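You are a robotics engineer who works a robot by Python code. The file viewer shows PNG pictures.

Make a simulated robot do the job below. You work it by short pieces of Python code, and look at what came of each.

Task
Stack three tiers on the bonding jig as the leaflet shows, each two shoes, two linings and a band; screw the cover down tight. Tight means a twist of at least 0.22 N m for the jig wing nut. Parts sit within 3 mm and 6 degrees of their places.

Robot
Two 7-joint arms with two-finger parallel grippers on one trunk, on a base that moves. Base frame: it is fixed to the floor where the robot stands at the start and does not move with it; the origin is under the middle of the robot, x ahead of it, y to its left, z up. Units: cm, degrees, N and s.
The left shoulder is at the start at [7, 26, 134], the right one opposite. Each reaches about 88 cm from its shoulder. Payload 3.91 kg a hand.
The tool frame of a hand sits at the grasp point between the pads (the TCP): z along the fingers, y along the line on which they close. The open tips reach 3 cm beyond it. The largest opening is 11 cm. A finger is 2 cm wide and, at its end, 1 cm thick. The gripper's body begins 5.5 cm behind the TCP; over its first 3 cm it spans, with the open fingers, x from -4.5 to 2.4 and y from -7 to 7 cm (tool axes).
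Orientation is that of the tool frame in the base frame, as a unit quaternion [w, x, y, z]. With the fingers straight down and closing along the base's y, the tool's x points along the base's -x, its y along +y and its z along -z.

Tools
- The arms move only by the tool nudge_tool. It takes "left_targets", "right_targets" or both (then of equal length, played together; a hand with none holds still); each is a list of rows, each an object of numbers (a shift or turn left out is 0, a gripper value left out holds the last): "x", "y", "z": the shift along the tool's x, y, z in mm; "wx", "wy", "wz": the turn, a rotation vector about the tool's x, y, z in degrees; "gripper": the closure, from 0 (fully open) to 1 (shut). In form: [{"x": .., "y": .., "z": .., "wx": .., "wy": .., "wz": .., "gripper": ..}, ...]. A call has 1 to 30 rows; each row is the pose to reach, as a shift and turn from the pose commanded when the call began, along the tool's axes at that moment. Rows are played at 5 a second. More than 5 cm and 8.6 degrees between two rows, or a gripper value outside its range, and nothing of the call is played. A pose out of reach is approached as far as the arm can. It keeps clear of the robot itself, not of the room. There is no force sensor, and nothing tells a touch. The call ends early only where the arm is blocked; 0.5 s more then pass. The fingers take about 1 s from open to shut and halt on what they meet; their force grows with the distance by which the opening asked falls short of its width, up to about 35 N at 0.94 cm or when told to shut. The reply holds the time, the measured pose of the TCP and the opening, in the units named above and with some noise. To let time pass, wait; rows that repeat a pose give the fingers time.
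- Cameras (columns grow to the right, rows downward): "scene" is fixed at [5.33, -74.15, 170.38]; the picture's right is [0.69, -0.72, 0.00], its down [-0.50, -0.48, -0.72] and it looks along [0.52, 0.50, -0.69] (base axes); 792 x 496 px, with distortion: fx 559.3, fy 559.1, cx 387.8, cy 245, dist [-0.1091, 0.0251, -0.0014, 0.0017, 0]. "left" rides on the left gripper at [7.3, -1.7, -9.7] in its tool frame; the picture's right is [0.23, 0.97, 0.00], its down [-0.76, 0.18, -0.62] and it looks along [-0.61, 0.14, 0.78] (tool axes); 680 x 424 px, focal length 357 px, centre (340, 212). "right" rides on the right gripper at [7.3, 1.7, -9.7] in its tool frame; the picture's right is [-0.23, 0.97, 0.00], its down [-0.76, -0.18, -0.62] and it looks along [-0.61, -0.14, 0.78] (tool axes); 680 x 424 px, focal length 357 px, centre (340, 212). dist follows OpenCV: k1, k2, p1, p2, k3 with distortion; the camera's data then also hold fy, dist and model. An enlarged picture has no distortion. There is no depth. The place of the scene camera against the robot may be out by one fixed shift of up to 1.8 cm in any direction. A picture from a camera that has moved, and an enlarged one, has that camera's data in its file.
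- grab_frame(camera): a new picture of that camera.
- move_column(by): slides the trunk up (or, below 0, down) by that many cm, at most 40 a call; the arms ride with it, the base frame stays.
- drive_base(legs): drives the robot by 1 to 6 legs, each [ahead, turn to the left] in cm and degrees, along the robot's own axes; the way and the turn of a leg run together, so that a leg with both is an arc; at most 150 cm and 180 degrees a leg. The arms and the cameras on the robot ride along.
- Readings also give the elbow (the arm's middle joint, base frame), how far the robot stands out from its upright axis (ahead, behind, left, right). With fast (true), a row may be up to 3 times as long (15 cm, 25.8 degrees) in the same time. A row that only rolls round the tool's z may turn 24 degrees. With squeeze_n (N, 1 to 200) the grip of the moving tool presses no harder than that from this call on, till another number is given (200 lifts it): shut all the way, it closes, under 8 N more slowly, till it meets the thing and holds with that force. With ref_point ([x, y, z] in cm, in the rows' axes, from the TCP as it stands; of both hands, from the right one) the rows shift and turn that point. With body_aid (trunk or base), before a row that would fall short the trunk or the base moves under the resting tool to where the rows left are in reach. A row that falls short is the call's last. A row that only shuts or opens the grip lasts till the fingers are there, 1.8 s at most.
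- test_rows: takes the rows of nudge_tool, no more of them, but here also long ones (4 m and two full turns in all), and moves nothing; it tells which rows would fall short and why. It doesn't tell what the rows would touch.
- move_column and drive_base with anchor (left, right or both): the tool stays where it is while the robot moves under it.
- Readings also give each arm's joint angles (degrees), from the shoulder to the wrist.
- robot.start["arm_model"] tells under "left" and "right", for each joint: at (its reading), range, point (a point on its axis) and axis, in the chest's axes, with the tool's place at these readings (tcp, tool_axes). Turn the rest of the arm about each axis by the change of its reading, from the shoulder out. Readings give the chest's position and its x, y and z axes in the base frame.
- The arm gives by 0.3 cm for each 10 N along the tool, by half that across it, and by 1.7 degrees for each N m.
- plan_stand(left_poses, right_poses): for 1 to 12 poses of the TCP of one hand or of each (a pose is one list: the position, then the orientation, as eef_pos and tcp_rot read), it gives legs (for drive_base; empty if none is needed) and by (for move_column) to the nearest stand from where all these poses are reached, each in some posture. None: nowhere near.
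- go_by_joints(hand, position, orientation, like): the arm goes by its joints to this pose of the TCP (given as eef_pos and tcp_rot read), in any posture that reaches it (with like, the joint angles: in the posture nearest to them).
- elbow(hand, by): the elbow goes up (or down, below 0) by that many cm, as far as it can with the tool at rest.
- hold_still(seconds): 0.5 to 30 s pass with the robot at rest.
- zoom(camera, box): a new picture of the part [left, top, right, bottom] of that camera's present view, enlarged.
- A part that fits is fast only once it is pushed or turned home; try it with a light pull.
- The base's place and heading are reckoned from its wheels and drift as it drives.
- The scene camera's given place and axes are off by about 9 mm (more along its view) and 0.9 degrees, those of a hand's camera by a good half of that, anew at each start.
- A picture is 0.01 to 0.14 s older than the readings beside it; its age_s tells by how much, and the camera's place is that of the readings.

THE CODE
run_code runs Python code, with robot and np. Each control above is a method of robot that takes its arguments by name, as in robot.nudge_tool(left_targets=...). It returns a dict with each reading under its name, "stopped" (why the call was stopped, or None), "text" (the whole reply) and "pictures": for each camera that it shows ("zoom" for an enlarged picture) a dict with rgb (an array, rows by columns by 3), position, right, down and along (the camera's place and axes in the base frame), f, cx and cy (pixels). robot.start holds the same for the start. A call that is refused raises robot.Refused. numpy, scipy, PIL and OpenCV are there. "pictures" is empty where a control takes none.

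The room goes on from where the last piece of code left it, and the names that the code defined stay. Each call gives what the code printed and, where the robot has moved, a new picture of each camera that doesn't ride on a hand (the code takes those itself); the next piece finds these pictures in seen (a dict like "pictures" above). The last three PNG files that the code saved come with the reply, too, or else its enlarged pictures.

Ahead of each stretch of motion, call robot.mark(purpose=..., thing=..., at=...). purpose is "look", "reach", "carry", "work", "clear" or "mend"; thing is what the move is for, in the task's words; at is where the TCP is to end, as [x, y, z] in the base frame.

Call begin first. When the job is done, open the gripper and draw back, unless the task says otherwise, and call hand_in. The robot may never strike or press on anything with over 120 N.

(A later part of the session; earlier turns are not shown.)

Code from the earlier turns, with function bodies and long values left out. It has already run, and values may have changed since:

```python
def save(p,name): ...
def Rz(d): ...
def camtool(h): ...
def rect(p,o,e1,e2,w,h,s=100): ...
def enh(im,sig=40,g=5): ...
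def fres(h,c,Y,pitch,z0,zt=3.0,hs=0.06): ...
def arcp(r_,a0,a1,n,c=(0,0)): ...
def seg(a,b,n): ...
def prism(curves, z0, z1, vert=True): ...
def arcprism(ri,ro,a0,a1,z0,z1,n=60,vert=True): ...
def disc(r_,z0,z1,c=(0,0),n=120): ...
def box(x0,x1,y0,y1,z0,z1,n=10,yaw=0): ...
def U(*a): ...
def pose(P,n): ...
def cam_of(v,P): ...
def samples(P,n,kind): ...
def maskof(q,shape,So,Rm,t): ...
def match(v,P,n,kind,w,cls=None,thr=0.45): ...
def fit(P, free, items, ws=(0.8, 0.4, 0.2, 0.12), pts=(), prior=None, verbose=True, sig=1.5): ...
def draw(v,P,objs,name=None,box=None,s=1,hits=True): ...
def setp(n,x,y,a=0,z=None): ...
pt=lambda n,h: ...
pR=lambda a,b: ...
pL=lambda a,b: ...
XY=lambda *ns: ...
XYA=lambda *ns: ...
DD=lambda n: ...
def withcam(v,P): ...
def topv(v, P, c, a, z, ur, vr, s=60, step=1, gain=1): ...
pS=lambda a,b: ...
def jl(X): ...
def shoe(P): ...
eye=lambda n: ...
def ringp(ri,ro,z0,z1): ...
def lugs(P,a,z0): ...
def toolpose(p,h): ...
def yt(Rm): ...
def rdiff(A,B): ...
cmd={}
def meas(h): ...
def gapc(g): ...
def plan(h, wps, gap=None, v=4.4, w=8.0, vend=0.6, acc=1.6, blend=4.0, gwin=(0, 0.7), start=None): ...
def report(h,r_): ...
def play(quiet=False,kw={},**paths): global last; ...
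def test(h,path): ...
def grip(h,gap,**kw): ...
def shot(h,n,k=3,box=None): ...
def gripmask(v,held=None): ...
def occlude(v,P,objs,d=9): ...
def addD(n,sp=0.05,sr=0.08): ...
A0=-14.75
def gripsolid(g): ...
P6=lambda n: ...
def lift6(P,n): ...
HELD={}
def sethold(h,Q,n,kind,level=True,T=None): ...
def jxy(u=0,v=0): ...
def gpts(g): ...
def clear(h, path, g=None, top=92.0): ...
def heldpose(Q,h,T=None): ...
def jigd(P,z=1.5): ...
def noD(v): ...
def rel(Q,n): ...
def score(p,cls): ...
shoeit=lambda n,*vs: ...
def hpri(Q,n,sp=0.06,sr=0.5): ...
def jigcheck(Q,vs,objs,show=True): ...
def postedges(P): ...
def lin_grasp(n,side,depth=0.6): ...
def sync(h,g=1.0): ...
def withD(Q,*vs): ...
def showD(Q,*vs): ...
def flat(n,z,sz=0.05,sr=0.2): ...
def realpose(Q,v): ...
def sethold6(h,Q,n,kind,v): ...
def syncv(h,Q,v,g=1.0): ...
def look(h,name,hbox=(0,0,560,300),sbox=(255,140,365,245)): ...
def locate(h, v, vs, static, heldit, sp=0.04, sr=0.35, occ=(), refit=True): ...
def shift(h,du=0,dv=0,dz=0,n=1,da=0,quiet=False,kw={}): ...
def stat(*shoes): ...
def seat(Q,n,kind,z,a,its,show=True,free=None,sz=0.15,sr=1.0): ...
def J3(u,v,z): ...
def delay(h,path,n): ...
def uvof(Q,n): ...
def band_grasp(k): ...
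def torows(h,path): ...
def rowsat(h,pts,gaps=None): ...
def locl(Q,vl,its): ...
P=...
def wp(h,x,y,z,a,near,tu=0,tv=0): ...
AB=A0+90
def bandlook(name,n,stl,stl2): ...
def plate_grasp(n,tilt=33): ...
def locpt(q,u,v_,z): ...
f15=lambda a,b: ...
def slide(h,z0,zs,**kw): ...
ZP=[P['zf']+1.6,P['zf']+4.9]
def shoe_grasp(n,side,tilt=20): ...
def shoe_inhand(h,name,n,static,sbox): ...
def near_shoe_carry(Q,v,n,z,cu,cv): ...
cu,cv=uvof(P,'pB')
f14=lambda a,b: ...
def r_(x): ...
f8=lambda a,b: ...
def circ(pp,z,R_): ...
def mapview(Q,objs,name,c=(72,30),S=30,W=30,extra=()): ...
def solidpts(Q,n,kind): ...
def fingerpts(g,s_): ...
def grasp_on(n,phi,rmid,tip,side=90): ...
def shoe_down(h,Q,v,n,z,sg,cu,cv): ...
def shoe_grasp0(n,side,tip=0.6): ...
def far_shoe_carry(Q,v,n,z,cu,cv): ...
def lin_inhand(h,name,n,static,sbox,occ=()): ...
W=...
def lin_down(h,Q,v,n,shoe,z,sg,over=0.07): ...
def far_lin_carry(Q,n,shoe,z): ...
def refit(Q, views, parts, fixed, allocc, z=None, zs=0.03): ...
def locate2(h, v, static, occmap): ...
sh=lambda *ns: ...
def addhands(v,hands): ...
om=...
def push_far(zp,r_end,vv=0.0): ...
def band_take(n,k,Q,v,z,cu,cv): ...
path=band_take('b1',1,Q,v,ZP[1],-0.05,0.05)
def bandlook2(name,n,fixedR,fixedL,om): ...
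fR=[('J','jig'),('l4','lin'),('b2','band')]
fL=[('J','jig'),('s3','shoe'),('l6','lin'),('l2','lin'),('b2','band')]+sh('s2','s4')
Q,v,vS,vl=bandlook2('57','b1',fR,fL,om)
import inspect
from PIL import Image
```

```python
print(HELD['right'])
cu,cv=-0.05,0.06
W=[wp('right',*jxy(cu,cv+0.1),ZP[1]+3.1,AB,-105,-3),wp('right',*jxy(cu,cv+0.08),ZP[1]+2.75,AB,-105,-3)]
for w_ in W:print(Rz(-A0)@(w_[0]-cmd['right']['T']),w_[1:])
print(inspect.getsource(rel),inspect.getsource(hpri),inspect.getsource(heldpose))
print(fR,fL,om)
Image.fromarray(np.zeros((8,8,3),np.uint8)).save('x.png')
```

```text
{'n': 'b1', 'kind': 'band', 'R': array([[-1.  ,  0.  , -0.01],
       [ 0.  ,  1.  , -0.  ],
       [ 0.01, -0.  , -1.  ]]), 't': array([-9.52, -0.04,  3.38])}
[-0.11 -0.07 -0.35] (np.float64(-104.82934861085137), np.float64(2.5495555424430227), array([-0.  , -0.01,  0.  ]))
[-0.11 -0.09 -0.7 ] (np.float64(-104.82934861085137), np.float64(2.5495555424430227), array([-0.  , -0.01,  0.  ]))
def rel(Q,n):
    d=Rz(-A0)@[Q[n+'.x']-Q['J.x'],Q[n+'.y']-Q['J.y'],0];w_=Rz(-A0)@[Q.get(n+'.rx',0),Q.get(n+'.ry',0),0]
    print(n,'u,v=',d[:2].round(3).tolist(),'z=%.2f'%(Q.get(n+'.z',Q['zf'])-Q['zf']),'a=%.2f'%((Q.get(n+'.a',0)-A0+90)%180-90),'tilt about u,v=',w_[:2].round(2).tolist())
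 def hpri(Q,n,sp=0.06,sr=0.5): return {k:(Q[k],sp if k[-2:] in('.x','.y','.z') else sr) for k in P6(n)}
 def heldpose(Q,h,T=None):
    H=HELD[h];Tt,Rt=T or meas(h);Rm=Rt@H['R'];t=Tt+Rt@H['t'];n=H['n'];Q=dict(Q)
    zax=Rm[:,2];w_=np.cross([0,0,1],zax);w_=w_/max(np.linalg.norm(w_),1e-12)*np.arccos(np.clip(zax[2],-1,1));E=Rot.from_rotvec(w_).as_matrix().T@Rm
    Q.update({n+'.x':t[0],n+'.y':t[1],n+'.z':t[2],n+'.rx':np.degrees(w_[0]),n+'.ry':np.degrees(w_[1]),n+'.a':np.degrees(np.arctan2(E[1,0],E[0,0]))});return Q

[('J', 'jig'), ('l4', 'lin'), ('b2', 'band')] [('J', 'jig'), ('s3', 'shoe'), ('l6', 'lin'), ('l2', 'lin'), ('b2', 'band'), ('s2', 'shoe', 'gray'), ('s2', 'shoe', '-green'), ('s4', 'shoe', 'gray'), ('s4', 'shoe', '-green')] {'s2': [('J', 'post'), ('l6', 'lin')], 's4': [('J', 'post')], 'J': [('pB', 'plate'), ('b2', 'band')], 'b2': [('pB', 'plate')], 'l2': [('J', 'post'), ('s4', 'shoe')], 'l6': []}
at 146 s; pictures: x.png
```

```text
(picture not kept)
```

```python
robot.mark(purpose='carry',thing='band',at=list(wp('right',*jxy(cu,cv),ZP[1],AB,-105)[0]))
W=[wp('right',*jxy(cu,cv+0.1),ZP[1]+3.15,AB,-105,-3),wp('right',*jxy(cu,cv+0.1),ZP[1]+2.75,AB,-105,-3),wp('right',*jxy(cu,cv+0.02),ZP[1]+2.3,AB,-105,-2),wp('right',*jxy(cu,cv),ZP[1]+1.6,AB,-105,0)]
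path=plan('right',W,v=0.4,w=1.0,vend=0.2,blend=0.2);print(len(path))
play(right=path)
Q=heldpose(P,'right')
for k in P6('b1'):P[k]=Q[k]
Q,v,vS,vl=bandlook2('58','b1',fR,fL,om)
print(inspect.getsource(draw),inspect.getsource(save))
```

```text
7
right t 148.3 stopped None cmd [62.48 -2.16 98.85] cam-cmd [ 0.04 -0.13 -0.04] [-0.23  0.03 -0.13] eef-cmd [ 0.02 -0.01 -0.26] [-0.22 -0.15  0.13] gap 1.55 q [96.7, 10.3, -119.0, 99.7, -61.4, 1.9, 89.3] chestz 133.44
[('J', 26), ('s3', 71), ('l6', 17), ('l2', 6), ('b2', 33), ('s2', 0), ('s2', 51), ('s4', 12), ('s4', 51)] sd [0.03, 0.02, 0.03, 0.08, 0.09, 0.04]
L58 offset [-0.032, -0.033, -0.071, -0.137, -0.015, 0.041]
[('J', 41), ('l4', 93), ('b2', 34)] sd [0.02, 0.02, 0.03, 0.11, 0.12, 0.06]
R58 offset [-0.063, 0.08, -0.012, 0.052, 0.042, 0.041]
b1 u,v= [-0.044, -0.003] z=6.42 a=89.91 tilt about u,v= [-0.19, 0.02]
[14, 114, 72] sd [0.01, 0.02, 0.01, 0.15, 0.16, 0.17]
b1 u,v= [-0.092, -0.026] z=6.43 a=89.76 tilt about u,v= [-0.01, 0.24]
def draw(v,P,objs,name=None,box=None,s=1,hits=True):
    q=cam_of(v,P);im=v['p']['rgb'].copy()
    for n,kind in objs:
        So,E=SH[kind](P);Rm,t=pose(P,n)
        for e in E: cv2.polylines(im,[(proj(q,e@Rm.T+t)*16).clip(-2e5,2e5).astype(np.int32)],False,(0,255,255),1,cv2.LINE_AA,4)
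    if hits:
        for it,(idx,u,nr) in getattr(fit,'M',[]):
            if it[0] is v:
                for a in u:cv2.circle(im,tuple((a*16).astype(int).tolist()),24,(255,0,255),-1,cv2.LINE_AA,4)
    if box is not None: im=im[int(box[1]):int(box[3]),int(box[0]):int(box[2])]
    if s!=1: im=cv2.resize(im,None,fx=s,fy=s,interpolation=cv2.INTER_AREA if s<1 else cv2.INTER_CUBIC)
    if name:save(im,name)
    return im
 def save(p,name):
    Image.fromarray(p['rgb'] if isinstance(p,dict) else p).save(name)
at 148 s; pictures: scene, 1319_zoom.png, 1320_zoom.png, 1321_zoom.png
```

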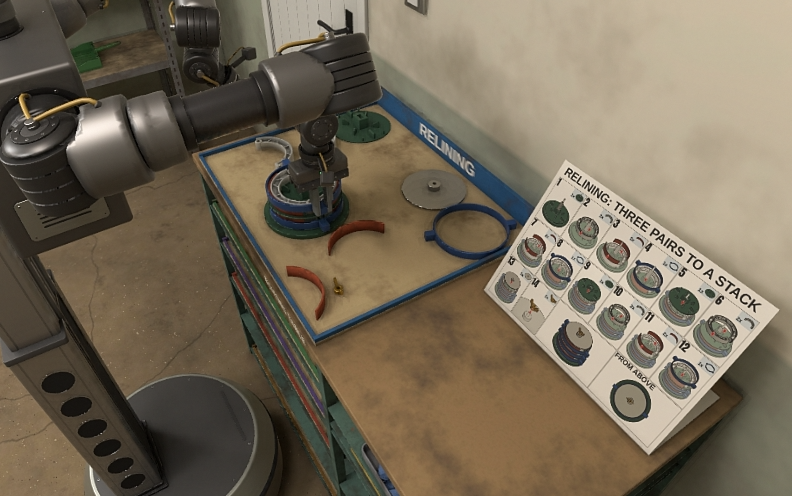

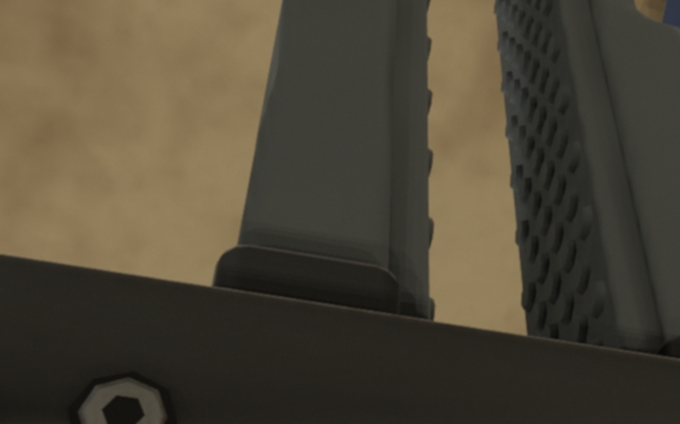

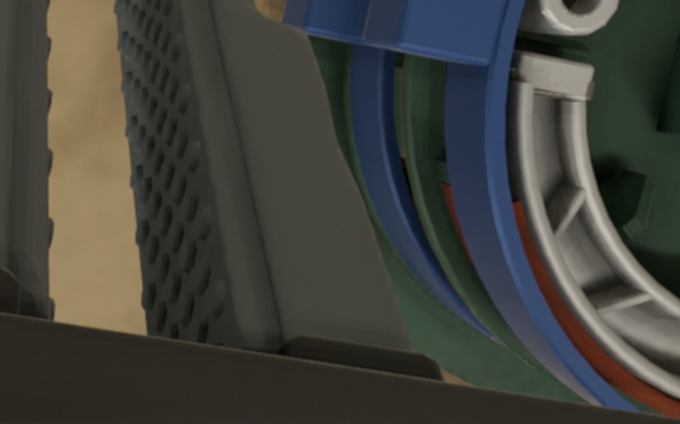

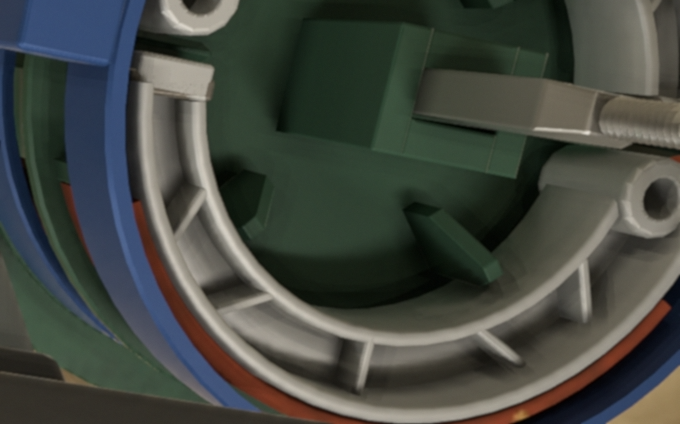

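```python
robot.mark(purpose='carry',thing='band',at=list(cmd['right']['T']-[0,0,1.55]))
T0=cmd['right']['T'].copy();d=Rz(A0)@[0.02,0.04,0]
play(right=rowsat('right',[T0+d+[0,0,-z] for z in(0.35,0.7,1.05,1.3,1.5)]))
Q=heldpose(P,'right')
for k in P6('b1'):P[k]=Q[k]
Q,v,vS,vl=bandlook2('59','b1',fR,fL,om)
save(v['p'],'a.png');save(vS['p'],'b.png');save(vl['p'],'c.png')
```

```text
right t 149.7 stopped None cmd [62.51 -2.13 97.35] cam-cmd [-0.07  0.05 -0.11] [-0.24  0.04 -0.22] eef-cmd [-0.07  0.04 -0.27] [-0.27  0.1  -0.12] gap 1.55 q [94.8, 9.9, -119.6, 98.3, -60.7, 0.7, 88.5] chestz 133.44
[('J', 27), ('s3', 71), ('l6', 31), ('l2', 4), ('b2', 30), ('s2', 0), ('s2', 61), ('s4', 3), ('s4', 53)] sd [0.03, 0.02, 0.03, 0.07, 0.09, 0.04]
L59 offset [-0.015, -0.03, -0.063, -0.164, 0.019, 0.029]
[('J', 39), ('l4', 87), ('b2', 24)] sd [0.02, 0.02, 0.03, 0.11, 0.12, 0.05]
R59 offset [0.005, -0.064, 0.003, 0.064, 0.07, 0.106]
b1 u,v= [-0.073, 0.059] z=4.86 a=89.89 tilt about u,v= [-0.2, 0.06]
[6, 90, 71] sd [0.01, 0.02, 0.02, 0.16, 0.23, 0.2]
b1 u,v= [-0.108, 0.016] z=4.90 a=89.91 tilt about u,v= [-0.07, 0.47]
at 150 s; pictures: scene, a.png, b.png, c.png
```

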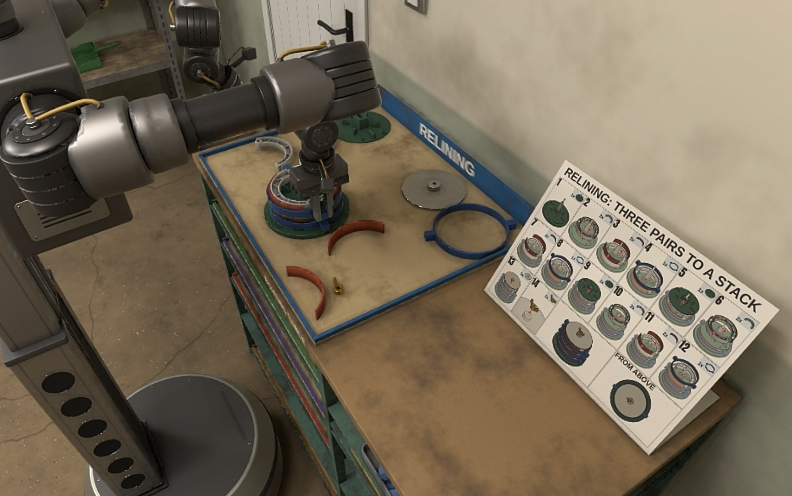

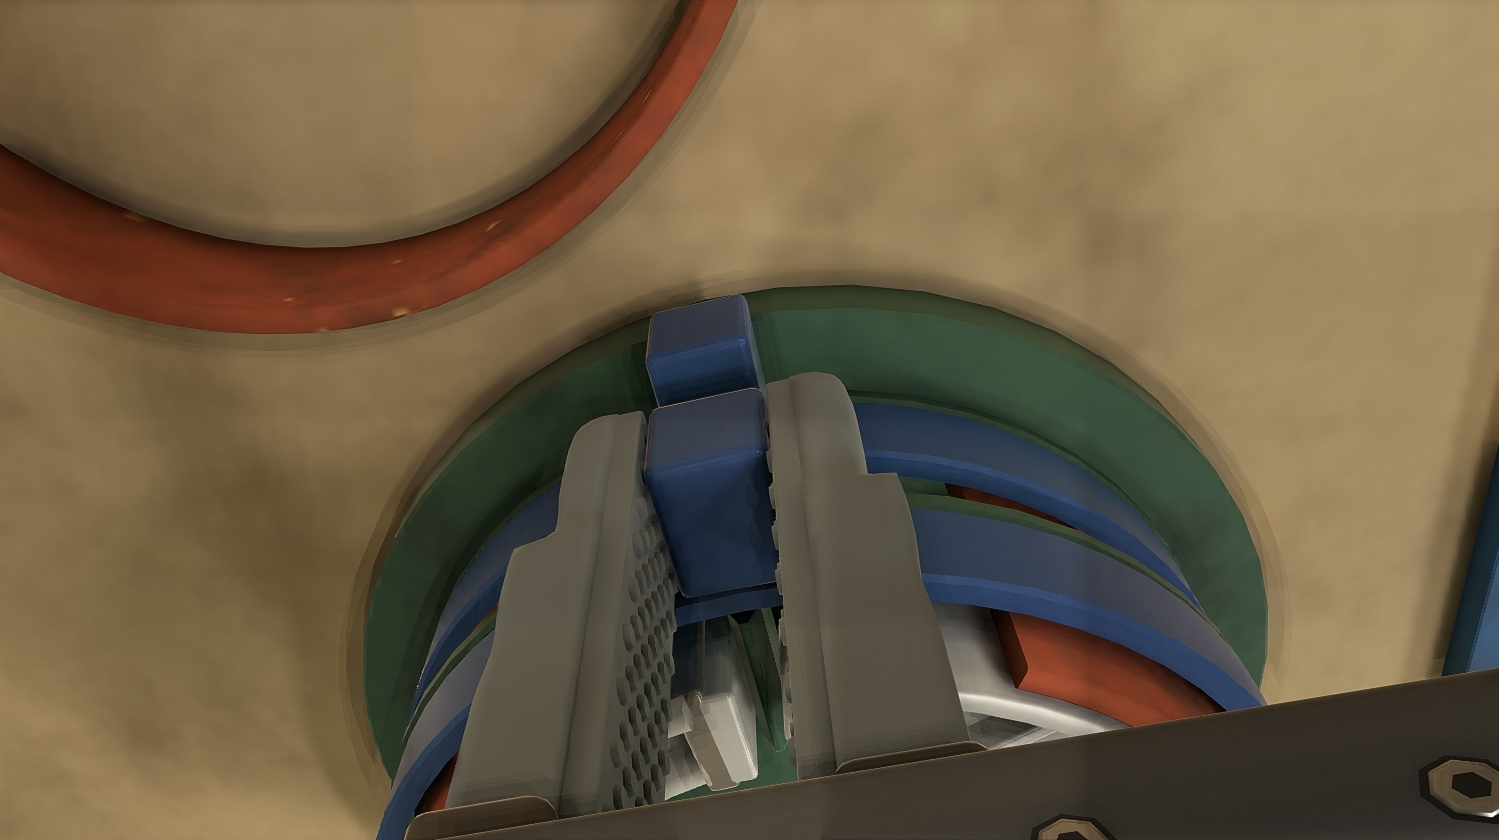

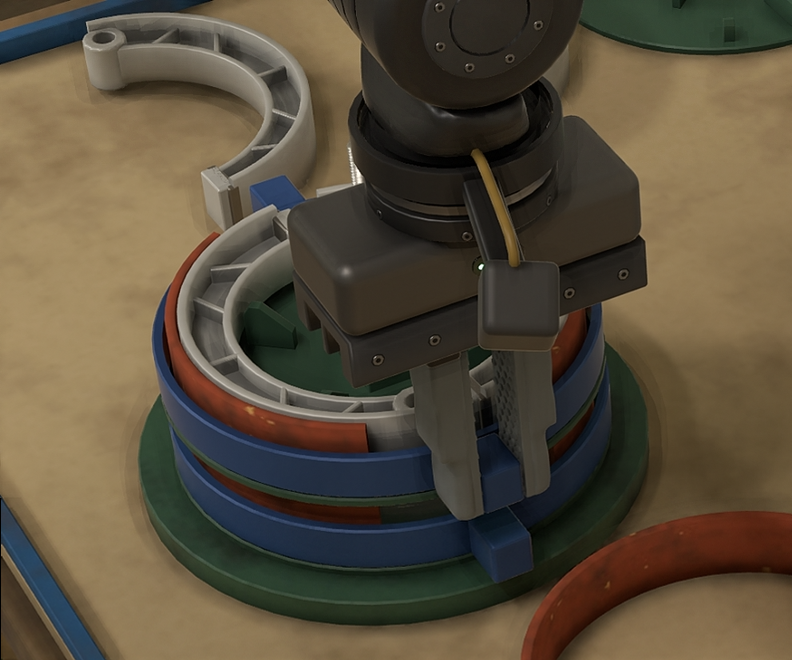

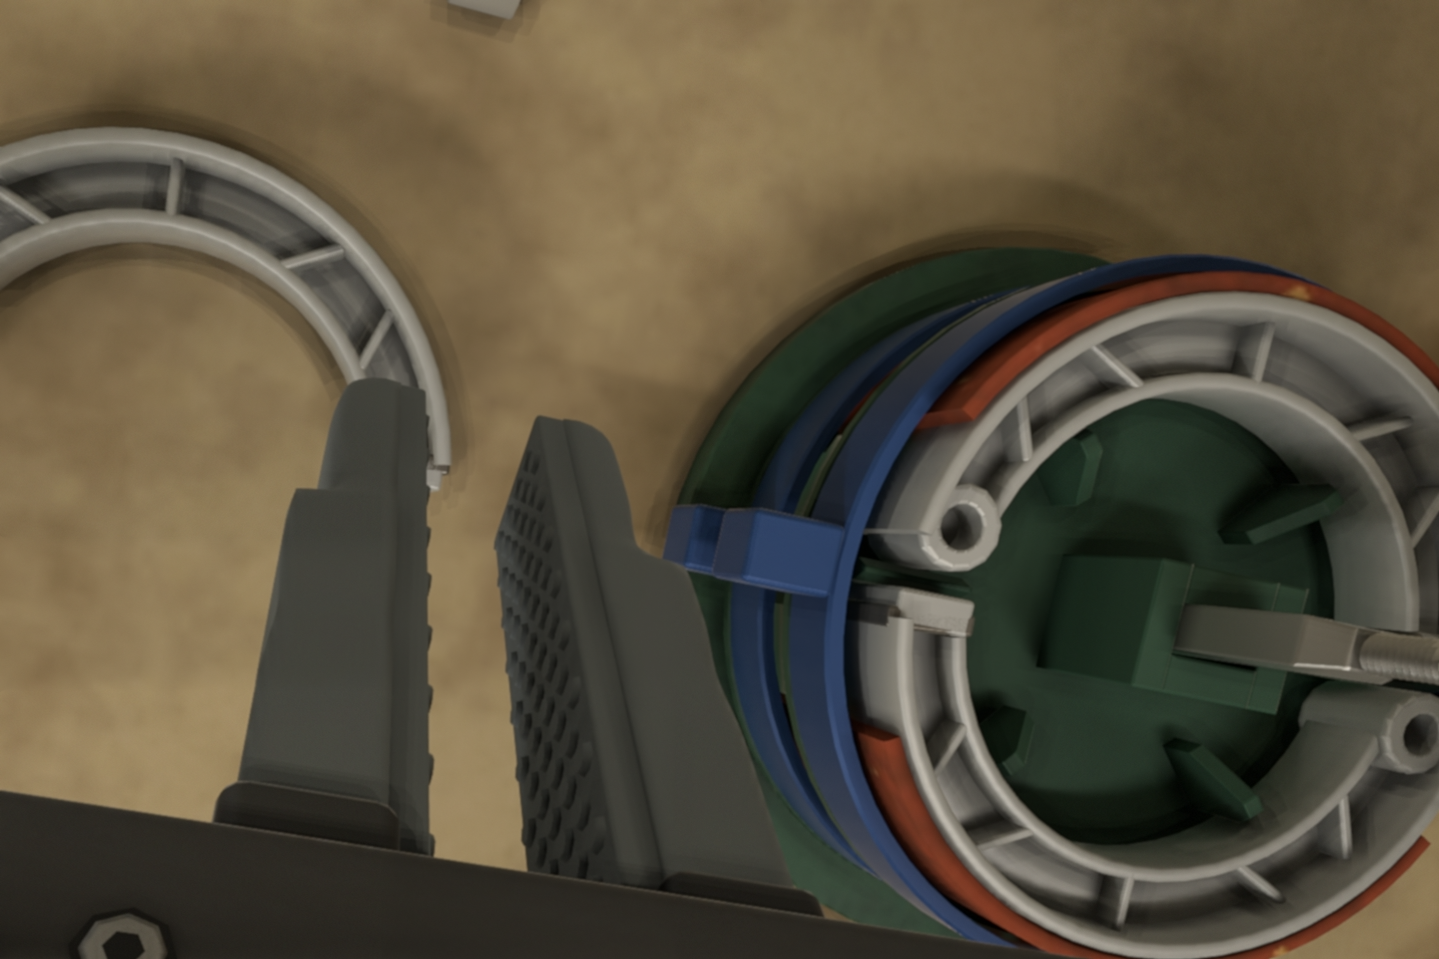

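```python
import linecache
keys=[k for k in linecache.cache if k.startswith('code')]
keys.sort(key=lambda s:int(s[4:]))
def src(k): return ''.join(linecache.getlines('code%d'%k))
idx=[int(k[4:]) for k in keys if 'pB' in ''.join(linecache.getlines(k))]
print(len(keys),idx)
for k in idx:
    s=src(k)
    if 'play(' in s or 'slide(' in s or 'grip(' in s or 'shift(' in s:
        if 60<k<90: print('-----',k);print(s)
Image.fromarray(np.zeros((8,8,3),np.uint8)).save('x.png')
```

```text
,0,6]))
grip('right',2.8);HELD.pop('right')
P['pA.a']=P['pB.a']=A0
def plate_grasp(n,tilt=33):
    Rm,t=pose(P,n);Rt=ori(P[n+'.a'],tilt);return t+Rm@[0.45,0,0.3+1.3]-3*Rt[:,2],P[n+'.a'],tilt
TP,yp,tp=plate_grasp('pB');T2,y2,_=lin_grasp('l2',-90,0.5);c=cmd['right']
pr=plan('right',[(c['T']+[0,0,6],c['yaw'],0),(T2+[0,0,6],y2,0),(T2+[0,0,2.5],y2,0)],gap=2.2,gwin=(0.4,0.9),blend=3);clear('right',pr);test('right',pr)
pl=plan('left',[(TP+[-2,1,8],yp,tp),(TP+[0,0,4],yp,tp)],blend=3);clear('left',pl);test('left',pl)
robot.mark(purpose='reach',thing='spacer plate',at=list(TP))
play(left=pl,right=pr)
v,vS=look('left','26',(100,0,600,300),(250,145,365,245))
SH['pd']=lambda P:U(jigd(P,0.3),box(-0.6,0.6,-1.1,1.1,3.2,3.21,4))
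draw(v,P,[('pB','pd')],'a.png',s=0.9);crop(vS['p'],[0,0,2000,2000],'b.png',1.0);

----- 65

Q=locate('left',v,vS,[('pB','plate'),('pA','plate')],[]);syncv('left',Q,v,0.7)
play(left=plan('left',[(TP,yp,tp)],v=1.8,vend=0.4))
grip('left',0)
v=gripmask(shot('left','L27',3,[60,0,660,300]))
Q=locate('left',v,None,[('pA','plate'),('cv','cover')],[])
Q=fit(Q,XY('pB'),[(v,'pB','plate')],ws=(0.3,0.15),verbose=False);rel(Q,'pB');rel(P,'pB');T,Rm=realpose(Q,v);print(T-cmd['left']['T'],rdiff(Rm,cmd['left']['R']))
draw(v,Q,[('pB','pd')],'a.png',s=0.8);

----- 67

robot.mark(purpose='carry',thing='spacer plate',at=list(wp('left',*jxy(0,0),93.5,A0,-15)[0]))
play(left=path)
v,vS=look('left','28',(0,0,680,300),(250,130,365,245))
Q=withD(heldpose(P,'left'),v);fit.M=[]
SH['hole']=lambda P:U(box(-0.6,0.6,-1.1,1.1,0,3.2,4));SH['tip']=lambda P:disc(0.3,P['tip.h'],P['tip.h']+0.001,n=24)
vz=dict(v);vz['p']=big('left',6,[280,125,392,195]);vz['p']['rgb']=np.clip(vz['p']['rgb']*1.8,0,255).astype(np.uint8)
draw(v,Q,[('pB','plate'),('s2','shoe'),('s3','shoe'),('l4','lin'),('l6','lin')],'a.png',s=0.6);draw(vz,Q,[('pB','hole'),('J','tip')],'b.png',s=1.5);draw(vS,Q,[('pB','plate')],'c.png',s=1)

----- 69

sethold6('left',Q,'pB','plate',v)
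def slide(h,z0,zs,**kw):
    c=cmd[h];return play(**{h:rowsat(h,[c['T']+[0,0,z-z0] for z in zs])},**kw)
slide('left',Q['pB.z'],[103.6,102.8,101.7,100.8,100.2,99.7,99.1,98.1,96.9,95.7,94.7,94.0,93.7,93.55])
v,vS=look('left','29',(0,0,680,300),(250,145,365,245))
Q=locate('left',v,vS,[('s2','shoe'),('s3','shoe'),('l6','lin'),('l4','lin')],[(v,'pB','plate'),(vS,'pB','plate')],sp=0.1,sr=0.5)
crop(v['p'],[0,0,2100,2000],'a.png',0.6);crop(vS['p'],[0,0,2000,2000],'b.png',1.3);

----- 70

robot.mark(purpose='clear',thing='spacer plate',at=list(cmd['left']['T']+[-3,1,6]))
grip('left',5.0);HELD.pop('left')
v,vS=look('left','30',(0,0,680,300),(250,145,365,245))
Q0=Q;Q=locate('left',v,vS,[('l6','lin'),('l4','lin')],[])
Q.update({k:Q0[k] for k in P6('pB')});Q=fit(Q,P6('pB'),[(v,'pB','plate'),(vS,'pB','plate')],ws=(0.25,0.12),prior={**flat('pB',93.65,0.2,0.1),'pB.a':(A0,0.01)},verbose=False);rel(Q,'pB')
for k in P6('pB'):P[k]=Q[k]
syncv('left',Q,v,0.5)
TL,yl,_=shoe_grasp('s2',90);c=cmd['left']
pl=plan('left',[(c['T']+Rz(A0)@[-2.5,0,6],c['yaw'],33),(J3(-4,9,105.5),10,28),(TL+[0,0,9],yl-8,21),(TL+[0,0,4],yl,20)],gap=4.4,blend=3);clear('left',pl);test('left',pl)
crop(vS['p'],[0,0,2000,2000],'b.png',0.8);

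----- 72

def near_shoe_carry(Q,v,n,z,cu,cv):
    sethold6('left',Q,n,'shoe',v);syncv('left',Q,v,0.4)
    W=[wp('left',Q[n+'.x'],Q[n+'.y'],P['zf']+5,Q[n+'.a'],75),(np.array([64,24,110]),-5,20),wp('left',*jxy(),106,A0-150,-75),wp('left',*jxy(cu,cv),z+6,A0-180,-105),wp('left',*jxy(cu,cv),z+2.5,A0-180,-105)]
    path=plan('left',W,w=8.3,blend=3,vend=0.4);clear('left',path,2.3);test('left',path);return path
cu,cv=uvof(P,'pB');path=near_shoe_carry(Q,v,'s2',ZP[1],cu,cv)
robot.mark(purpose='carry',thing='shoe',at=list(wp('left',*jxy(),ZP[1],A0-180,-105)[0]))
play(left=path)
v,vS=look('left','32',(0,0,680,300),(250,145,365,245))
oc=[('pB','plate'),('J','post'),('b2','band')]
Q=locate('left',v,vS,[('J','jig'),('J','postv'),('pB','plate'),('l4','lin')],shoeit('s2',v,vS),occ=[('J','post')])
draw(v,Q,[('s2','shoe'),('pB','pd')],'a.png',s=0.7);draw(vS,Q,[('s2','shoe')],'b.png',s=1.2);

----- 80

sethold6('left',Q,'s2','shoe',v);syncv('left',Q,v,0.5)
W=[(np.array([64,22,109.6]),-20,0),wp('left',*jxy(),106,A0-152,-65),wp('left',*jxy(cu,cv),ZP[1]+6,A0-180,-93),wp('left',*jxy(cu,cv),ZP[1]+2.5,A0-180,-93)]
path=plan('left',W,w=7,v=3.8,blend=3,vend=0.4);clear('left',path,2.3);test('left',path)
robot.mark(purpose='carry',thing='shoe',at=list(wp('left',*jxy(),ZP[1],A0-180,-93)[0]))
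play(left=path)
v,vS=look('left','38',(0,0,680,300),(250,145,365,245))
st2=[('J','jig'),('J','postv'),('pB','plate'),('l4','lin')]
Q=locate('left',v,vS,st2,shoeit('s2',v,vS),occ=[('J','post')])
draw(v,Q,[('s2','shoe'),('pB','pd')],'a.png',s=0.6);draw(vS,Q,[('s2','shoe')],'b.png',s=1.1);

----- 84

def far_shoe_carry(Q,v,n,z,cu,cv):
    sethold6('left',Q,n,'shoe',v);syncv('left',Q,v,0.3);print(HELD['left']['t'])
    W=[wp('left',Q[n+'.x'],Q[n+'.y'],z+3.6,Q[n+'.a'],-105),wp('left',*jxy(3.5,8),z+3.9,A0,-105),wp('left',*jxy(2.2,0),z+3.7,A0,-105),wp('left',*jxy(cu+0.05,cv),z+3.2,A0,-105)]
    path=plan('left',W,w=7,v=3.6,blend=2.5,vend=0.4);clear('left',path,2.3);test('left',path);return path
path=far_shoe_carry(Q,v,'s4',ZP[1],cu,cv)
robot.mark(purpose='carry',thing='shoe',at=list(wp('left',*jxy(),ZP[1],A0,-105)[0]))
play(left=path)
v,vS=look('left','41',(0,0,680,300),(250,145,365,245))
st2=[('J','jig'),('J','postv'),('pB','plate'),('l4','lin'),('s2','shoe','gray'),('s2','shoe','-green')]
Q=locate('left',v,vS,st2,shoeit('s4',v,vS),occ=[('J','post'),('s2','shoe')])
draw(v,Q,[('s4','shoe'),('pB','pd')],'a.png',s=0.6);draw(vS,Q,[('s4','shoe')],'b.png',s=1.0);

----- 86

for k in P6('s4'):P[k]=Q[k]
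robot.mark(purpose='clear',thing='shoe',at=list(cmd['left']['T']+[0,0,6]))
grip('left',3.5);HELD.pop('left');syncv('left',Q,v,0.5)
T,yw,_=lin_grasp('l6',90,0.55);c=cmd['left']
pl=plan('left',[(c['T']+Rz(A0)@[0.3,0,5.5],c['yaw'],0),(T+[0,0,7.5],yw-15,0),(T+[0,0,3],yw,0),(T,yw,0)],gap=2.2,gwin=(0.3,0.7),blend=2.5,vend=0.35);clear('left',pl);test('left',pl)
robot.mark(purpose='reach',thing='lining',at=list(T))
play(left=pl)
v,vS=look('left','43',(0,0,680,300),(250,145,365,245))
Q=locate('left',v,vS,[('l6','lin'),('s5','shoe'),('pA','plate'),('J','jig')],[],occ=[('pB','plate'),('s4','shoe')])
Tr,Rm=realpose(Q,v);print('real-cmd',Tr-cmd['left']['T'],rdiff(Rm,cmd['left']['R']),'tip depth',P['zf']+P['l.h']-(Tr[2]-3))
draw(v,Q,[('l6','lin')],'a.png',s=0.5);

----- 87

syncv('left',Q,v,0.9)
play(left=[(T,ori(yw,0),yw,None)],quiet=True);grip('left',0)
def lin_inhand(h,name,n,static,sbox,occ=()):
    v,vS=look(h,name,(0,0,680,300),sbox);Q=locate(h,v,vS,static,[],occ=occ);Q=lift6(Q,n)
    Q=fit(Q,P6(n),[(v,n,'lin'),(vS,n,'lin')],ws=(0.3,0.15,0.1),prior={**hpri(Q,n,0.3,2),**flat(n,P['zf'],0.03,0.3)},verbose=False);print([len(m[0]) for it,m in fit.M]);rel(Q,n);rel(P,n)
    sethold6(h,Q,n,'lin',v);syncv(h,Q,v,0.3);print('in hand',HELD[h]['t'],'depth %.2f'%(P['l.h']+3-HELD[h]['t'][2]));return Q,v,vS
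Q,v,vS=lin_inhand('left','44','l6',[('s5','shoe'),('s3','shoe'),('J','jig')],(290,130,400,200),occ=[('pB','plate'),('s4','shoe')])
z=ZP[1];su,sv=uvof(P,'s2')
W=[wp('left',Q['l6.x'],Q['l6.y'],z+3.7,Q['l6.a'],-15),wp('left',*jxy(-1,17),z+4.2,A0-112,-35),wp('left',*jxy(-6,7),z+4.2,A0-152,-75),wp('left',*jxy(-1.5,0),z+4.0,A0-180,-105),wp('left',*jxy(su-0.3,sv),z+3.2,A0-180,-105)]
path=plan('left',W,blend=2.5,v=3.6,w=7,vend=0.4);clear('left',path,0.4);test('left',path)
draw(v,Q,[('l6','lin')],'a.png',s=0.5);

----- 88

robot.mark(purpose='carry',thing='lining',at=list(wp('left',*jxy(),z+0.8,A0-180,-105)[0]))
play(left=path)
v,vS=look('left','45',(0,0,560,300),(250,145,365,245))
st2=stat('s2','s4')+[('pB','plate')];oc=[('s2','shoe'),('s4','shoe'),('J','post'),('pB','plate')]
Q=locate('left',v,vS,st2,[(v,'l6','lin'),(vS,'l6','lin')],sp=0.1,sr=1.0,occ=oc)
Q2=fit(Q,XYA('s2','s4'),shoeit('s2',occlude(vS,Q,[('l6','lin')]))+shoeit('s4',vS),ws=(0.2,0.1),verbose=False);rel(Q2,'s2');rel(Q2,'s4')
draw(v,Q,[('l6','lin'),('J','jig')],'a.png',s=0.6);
at 150 s; pictures: x.png
```

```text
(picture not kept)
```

```python
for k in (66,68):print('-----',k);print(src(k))
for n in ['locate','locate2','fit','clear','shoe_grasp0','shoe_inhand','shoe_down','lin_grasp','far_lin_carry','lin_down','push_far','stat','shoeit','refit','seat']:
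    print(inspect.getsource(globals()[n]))
Image.fromarray(np.zeros((8,8,3),np.uint8)).save('x.png')
```

```text
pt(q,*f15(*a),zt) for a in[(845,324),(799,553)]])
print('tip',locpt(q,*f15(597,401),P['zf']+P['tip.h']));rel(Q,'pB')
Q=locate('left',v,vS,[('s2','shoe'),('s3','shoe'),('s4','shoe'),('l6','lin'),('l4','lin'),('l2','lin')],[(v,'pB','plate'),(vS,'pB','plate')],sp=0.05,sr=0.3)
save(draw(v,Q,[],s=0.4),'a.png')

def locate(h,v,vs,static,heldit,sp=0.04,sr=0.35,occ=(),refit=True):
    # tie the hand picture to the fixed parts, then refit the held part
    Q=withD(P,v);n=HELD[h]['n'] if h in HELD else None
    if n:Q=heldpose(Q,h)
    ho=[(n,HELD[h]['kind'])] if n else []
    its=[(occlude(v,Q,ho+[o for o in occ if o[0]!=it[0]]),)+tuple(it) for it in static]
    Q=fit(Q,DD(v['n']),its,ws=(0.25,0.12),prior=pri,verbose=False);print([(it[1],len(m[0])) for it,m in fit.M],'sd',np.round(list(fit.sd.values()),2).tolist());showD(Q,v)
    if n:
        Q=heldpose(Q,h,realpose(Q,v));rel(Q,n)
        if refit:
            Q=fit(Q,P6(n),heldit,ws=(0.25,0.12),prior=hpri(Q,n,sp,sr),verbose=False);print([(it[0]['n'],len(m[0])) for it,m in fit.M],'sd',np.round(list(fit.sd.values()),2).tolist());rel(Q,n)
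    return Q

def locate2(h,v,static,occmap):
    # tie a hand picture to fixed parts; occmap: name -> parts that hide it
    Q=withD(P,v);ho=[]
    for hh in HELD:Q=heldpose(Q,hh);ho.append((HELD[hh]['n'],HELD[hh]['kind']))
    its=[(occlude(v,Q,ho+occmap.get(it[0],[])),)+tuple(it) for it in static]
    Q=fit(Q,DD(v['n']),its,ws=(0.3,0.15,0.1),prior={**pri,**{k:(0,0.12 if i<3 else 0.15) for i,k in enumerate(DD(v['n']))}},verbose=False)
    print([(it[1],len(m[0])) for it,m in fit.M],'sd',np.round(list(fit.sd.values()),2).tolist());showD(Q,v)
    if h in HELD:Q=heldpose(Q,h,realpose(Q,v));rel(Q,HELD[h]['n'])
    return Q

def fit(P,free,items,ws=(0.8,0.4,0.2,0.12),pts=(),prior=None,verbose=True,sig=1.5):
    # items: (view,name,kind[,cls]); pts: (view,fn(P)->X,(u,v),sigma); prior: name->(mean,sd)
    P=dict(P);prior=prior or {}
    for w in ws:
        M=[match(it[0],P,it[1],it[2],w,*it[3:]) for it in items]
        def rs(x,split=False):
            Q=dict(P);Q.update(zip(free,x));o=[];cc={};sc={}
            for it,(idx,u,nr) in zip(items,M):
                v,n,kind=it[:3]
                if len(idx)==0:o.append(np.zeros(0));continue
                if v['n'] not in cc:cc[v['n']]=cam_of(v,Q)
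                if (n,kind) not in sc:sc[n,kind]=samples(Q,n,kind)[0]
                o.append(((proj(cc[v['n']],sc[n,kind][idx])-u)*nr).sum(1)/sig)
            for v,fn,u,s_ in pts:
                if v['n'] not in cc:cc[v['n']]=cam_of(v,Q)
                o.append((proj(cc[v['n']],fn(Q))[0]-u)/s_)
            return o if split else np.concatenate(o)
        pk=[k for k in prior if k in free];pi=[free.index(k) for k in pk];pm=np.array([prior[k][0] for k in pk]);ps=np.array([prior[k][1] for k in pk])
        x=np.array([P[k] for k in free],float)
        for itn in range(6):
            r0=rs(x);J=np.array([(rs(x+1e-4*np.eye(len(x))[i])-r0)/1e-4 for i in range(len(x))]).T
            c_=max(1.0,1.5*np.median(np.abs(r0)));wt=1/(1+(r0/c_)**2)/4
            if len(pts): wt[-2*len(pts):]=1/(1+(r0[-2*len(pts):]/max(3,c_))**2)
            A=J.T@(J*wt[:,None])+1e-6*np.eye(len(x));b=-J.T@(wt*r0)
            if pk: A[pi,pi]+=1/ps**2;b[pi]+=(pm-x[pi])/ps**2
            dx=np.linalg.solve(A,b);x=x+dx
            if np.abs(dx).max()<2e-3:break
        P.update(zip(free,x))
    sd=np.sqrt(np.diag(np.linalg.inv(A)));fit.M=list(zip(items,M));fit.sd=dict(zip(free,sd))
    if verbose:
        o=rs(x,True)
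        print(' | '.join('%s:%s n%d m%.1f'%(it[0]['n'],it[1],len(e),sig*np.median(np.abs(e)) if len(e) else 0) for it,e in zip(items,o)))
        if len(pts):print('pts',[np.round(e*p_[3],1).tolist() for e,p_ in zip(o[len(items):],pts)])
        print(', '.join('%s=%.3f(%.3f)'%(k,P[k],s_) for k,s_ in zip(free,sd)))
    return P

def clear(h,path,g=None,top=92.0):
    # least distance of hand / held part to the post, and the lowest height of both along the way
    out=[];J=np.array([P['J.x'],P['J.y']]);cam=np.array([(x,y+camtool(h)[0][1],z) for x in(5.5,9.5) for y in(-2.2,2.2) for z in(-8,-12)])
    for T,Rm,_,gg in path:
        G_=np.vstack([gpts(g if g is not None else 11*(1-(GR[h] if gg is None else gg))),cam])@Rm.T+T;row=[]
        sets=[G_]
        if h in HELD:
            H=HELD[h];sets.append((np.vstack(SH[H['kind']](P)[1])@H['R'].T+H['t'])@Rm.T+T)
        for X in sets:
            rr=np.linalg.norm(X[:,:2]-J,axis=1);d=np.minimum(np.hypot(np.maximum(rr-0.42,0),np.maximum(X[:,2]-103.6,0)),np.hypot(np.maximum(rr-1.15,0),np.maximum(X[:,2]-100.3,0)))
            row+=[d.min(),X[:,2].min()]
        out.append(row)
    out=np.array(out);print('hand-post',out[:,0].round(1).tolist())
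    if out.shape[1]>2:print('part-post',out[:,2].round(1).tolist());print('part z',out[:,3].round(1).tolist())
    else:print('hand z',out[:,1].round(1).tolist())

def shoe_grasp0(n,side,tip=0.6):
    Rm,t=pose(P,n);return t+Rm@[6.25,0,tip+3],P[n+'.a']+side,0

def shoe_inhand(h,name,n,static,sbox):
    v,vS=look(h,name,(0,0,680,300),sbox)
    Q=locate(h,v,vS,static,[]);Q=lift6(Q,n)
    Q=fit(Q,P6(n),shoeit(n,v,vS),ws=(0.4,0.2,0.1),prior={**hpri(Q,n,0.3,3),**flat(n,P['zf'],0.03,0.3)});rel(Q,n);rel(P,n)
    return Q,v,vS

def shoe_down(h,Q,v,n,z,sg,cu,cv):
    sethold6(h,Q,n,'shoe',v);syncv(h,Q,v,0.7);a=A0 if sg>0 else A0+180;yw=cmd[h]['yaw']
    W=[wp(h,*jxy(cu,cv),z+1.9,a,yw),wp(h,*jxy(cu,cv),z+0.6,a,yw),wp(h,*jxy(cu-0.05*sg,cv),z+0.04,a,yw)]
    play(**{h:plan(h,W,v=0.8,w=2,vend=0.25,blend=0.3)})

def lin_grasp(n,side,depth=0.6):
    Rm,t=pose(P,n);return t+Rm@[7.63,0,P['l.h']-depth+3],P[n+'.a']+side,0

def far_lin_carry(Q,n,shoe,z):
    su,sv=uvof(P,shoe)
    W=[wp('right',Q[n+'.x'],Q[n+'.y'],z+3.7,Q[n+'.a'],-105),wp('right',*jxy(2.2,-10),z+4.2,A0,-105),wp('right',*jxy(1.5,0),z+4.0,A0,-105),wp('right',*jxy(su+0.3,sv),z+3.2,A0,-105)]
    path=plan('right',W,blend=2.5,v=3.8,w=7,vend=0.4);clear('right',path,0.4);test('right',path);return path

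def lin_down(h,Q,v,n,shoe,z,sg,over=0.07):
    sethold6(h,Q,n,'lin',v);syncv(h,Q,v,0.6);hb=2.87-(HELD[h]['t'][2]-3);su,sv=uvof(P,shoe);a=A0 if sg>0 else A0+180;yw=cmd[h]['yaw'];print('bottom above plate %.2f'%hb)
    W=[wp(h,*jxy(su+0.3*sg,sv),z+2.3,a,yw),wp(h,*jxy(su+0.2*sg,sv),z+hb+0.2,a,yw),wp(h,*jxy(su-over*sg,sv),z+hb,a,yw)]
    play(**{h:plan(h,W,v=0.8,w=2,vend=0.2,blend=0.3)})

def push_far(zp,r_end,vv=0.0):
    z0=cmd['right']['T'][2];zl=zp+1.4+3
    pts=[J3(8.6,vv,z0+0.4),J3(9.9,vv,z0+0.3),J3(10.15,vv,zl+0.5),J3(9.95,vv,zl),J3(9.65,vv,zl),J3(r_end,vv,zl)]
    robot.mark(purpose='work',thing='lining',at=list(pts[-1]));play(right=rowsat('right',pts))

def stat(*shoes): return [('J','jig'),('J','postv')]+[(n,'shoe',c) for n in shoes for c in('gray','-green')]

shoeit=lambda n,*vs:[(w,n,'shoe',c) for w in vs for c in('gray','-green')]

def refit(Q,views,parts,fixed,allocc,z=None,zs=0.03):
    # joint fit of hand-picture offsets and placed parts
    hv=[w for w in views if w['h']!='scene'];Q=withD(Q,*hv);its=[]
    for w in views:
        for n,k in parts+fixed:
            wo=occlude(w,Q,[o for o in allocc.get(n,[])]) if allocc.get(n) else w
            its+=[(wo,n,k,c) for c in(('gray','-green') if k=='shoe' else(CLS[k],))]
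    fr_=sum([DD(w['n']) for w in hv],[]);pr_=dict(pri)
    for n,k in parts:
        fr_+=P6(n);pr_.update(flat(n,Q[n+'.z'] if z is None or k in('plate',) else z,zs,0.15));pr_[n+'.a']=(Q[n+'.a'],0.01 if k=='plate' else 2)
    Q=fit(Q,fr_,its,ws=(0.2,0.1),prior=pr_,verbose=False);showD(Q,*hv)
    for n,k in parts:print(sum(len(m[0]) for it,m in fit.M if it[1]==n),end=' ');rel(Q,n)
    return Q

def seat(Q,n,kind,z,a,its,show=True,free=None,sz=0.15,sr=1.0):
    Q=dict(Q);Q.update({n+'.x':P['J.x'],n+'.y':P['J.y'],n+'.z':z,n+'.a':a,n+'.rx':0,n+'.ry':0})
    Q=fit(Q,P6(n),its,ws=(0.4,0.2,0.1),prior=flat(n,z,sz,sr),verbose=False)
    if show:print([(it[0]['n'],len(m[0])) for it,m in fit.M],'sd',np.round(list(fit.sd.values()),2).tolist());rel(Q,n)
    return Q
at 150 s; pictures: x.png
```

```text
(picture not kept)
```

```python
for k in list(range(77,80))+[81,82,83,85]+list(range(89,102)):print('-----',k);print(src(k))
Image.fromarray(np.zeros((8,8,3),np.uint8)).save('x.png')
```

```text
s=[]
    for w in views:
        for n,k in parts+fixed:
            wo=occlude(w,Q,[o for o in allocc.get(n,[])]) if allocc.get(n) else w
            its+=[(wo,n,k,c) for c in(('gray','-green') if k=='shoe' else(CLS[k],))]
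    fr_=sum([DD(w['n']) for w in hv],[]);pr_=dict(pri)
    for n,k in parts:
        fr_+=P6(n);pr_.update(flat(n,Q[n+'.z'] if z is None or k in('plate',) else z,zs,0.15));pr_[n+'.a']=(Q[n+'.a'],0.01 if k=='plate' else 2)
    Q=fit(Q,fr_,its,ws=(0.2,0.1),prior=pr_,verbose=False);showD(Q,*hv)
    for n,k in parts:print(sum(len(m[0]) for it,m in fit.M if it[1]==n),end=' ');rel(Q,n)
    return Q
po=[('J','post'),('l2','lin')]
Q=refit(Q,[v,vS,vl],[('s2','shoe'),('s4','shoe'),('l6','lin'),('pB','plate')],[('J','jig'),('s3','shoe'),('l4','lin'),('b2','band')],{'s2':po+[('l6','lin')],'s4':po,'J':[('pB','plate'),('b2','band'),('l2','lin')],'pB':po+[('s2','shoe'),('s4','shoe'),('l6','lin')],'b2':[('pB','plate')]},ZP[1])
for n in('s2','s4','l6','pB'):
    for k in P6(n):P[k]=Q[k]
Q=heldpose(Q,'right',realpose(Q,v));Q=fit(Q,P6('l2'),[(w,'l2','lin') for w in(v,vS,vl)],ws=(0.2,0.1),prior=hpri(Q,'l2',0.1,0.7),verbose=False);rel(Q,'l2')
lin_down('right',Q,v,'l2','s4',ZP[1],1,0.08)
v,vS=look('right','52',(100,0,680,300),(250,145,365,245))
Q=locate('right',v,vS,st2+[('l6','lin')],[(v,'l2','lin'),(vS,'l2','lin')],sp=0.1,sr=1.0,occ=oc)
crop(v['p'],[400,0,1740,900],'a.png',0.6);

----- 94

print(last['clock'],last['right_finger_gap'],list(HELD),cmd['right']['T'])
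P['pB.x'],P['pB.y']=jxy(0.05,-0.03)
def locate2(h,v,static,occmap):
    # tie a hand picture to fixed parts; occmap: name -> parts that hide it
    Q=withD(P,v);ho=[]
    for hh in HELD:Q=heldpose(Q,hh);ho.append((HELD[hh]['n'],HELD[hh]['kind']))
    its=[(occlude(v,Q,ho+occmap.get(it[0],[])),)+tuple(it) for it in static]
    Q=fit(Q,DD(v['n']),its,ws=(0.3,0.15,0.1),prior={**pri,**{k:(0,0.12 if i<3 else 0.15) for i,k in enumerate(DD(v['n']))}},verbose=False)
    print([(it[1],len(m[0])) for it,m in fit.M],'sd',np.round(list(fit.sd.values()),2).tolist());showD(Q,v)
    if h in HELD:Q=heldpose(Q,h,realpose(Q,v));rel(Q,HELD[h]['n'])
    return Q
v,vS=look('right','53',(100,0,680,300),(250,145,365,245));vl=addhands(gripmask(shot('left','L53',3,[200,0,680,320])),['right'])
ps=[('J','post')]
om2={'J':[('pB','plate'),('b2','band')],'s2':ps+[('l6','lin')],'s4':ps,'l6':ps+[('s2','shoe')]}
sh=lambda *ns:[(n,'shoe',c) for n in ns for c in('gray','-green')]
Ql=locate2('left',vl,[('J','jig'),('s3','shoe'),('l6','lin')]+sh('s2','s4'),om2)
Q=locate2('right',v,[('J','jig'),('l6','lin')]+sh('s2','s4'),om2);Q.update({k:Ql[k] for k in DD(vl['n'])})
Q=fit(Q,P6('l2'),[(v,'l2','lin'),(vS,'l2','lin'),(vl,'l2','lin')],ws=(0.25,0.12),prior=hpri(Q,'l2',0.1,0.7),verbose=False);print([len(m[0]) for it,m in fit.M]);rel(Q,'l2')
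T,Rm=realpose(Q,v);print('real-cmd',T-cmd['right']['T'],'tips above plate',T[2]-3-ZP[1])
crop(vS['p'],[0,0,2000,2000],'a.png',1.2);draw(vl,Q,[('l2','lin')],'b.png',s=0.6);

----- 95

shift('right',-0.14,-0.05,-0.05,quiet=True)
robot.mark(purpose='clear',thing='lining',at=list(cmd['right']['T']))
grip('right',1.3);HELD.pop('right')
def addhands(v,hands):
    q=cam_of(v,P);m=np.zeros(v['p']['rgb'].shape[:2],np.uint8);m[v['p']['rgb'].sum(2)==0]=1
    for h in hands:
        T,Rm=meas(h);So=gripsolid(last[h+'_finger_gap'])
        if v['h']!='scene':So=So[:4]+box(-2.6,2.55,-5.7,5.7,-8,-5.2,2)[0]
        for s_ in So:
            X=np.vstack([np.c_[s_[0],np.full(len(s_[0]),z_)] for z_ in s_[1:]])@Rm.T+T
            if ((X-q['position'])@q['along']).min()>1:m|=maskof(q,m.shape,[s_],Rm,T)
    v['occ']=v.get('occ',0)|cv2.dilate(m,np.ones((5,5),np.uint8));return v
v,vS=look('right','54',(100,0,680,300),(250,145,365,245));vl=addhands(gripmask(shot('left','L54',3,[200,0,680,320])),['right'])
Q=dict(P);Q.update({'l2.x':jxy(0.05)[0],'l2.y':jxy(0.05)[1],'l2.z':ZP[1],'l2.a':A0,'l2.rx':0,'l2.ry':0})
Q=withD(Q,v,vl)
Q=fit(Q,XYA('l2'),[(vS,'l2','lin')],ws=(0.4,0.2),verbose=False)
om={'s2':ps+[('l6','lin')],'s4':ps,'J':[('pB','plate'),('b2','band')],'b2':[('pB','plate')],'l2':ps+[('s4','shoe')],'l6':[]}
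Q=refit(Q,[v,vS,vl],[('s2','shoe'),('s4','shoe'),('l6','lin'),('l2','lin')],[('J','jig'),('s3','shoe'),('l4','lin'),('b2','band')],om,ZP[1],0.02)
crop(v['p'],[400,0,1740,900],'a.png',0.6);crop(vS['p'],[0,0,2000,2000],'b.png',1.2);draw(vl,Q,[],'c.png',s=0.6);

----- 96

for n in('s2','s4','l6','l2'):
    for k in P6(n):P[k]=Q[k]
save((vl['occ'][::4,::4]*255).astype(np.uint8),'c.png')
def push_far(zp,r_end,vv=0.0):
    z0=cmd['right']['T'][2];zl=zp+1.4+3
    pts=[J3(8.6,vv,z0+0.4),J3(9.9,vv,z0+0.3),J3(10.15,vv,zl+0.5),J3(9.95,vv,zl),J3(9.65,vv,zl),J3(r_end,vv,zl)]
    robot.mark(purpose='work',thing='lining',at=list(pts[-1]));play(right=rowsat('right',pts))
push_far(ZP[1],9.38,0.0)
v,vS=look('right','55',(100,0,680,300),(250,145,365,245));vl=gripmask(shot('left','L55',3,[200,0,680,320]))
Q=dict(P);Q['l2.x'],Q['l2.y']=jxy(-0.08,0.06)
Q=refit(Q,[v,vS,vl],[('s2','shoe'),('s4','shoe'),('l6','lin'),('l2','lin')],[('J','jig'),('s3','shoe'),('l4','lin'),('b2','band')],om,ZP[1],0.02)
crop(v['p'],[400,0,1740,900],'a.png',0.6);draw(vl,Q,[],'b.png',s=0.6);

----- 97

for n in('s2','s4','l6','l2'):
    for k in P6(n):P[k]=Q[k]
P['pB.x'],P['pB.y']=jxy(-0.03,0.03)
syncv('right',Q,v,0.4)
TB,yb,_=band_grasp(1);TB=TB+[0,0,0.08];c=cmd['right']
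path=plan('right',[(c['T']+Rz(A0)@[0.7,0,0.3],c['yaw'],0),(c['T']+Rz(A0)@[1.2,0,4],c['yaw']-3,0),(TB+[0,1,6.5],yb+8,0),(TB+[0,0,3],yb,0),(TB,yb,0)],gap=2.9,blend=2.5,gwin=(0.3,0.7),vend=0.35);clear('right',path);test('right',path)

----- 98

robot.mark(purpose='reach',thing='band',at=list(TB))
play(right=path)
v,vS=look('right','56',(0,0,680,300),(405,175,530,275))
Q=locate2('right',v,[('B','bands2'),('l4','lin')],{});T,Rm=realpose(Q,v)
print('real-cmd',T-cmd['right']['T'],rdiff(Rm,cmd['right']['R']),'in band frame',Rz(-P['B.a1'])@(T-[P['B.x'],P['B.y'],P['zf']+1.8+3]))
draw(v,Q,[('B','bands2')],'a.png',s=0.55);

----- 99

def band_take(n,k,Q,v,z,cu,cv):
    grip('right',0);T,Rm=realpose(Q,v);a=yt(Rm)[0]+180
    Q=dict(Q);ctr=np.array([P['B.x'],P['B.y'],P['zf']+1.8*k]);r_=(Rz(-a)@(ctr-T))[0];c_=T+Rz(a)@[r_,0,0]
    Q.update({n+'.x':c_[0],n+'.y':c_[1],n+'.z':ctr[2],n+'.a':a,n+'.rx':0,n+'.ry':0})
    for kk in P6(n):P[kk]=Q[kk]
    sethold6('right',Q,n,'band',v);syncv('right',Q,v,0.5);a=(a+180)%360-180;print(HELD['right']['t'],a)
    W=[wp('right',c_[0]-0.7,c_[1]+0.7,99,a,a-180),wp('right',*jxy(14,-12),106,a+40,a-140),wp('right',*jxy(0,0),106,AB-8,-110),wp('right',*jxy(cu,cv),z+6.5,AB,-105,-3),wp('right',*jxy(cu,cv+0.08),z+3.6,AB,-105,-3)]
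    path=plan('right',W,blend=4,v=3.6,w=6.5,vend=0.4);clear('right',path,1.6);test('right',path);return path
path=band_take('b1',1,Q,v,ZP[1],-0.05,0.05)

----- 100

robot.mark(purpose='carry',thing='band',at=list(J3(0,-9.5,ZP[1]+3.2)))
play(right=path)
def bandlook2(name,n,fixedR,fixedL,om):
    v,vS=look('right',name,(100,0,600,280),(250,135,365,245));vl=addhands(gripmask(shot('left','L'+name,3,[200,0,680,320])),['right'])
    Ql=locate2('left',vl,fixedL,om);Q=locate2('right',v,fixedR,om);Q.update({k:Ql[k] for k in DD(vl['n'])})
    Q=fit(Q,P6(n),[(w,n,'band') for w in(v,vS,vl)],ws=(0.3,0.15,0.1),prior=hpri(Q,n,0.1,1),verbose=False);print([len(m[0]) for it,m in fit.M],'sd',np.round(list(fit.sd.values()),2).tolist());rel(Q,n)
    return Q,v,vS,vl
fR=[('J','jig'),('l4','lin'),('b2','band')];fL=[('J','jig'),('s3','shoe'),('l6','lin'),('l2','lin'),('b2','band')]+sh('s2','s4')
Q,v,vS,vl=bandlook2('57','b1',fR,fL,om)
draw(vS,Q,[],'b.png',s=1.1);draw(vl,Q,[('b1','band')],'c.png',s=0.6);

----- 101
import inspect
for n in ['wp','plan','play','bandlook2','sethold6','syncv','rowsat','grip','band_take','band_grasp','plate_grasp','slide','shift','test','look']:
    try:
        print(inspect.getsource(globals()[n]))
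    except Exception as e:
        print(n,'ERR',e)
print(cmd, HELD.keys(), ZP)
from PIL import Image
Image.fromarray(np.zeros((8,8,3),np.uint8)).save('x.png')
at 150 s; pictures: x.png
```

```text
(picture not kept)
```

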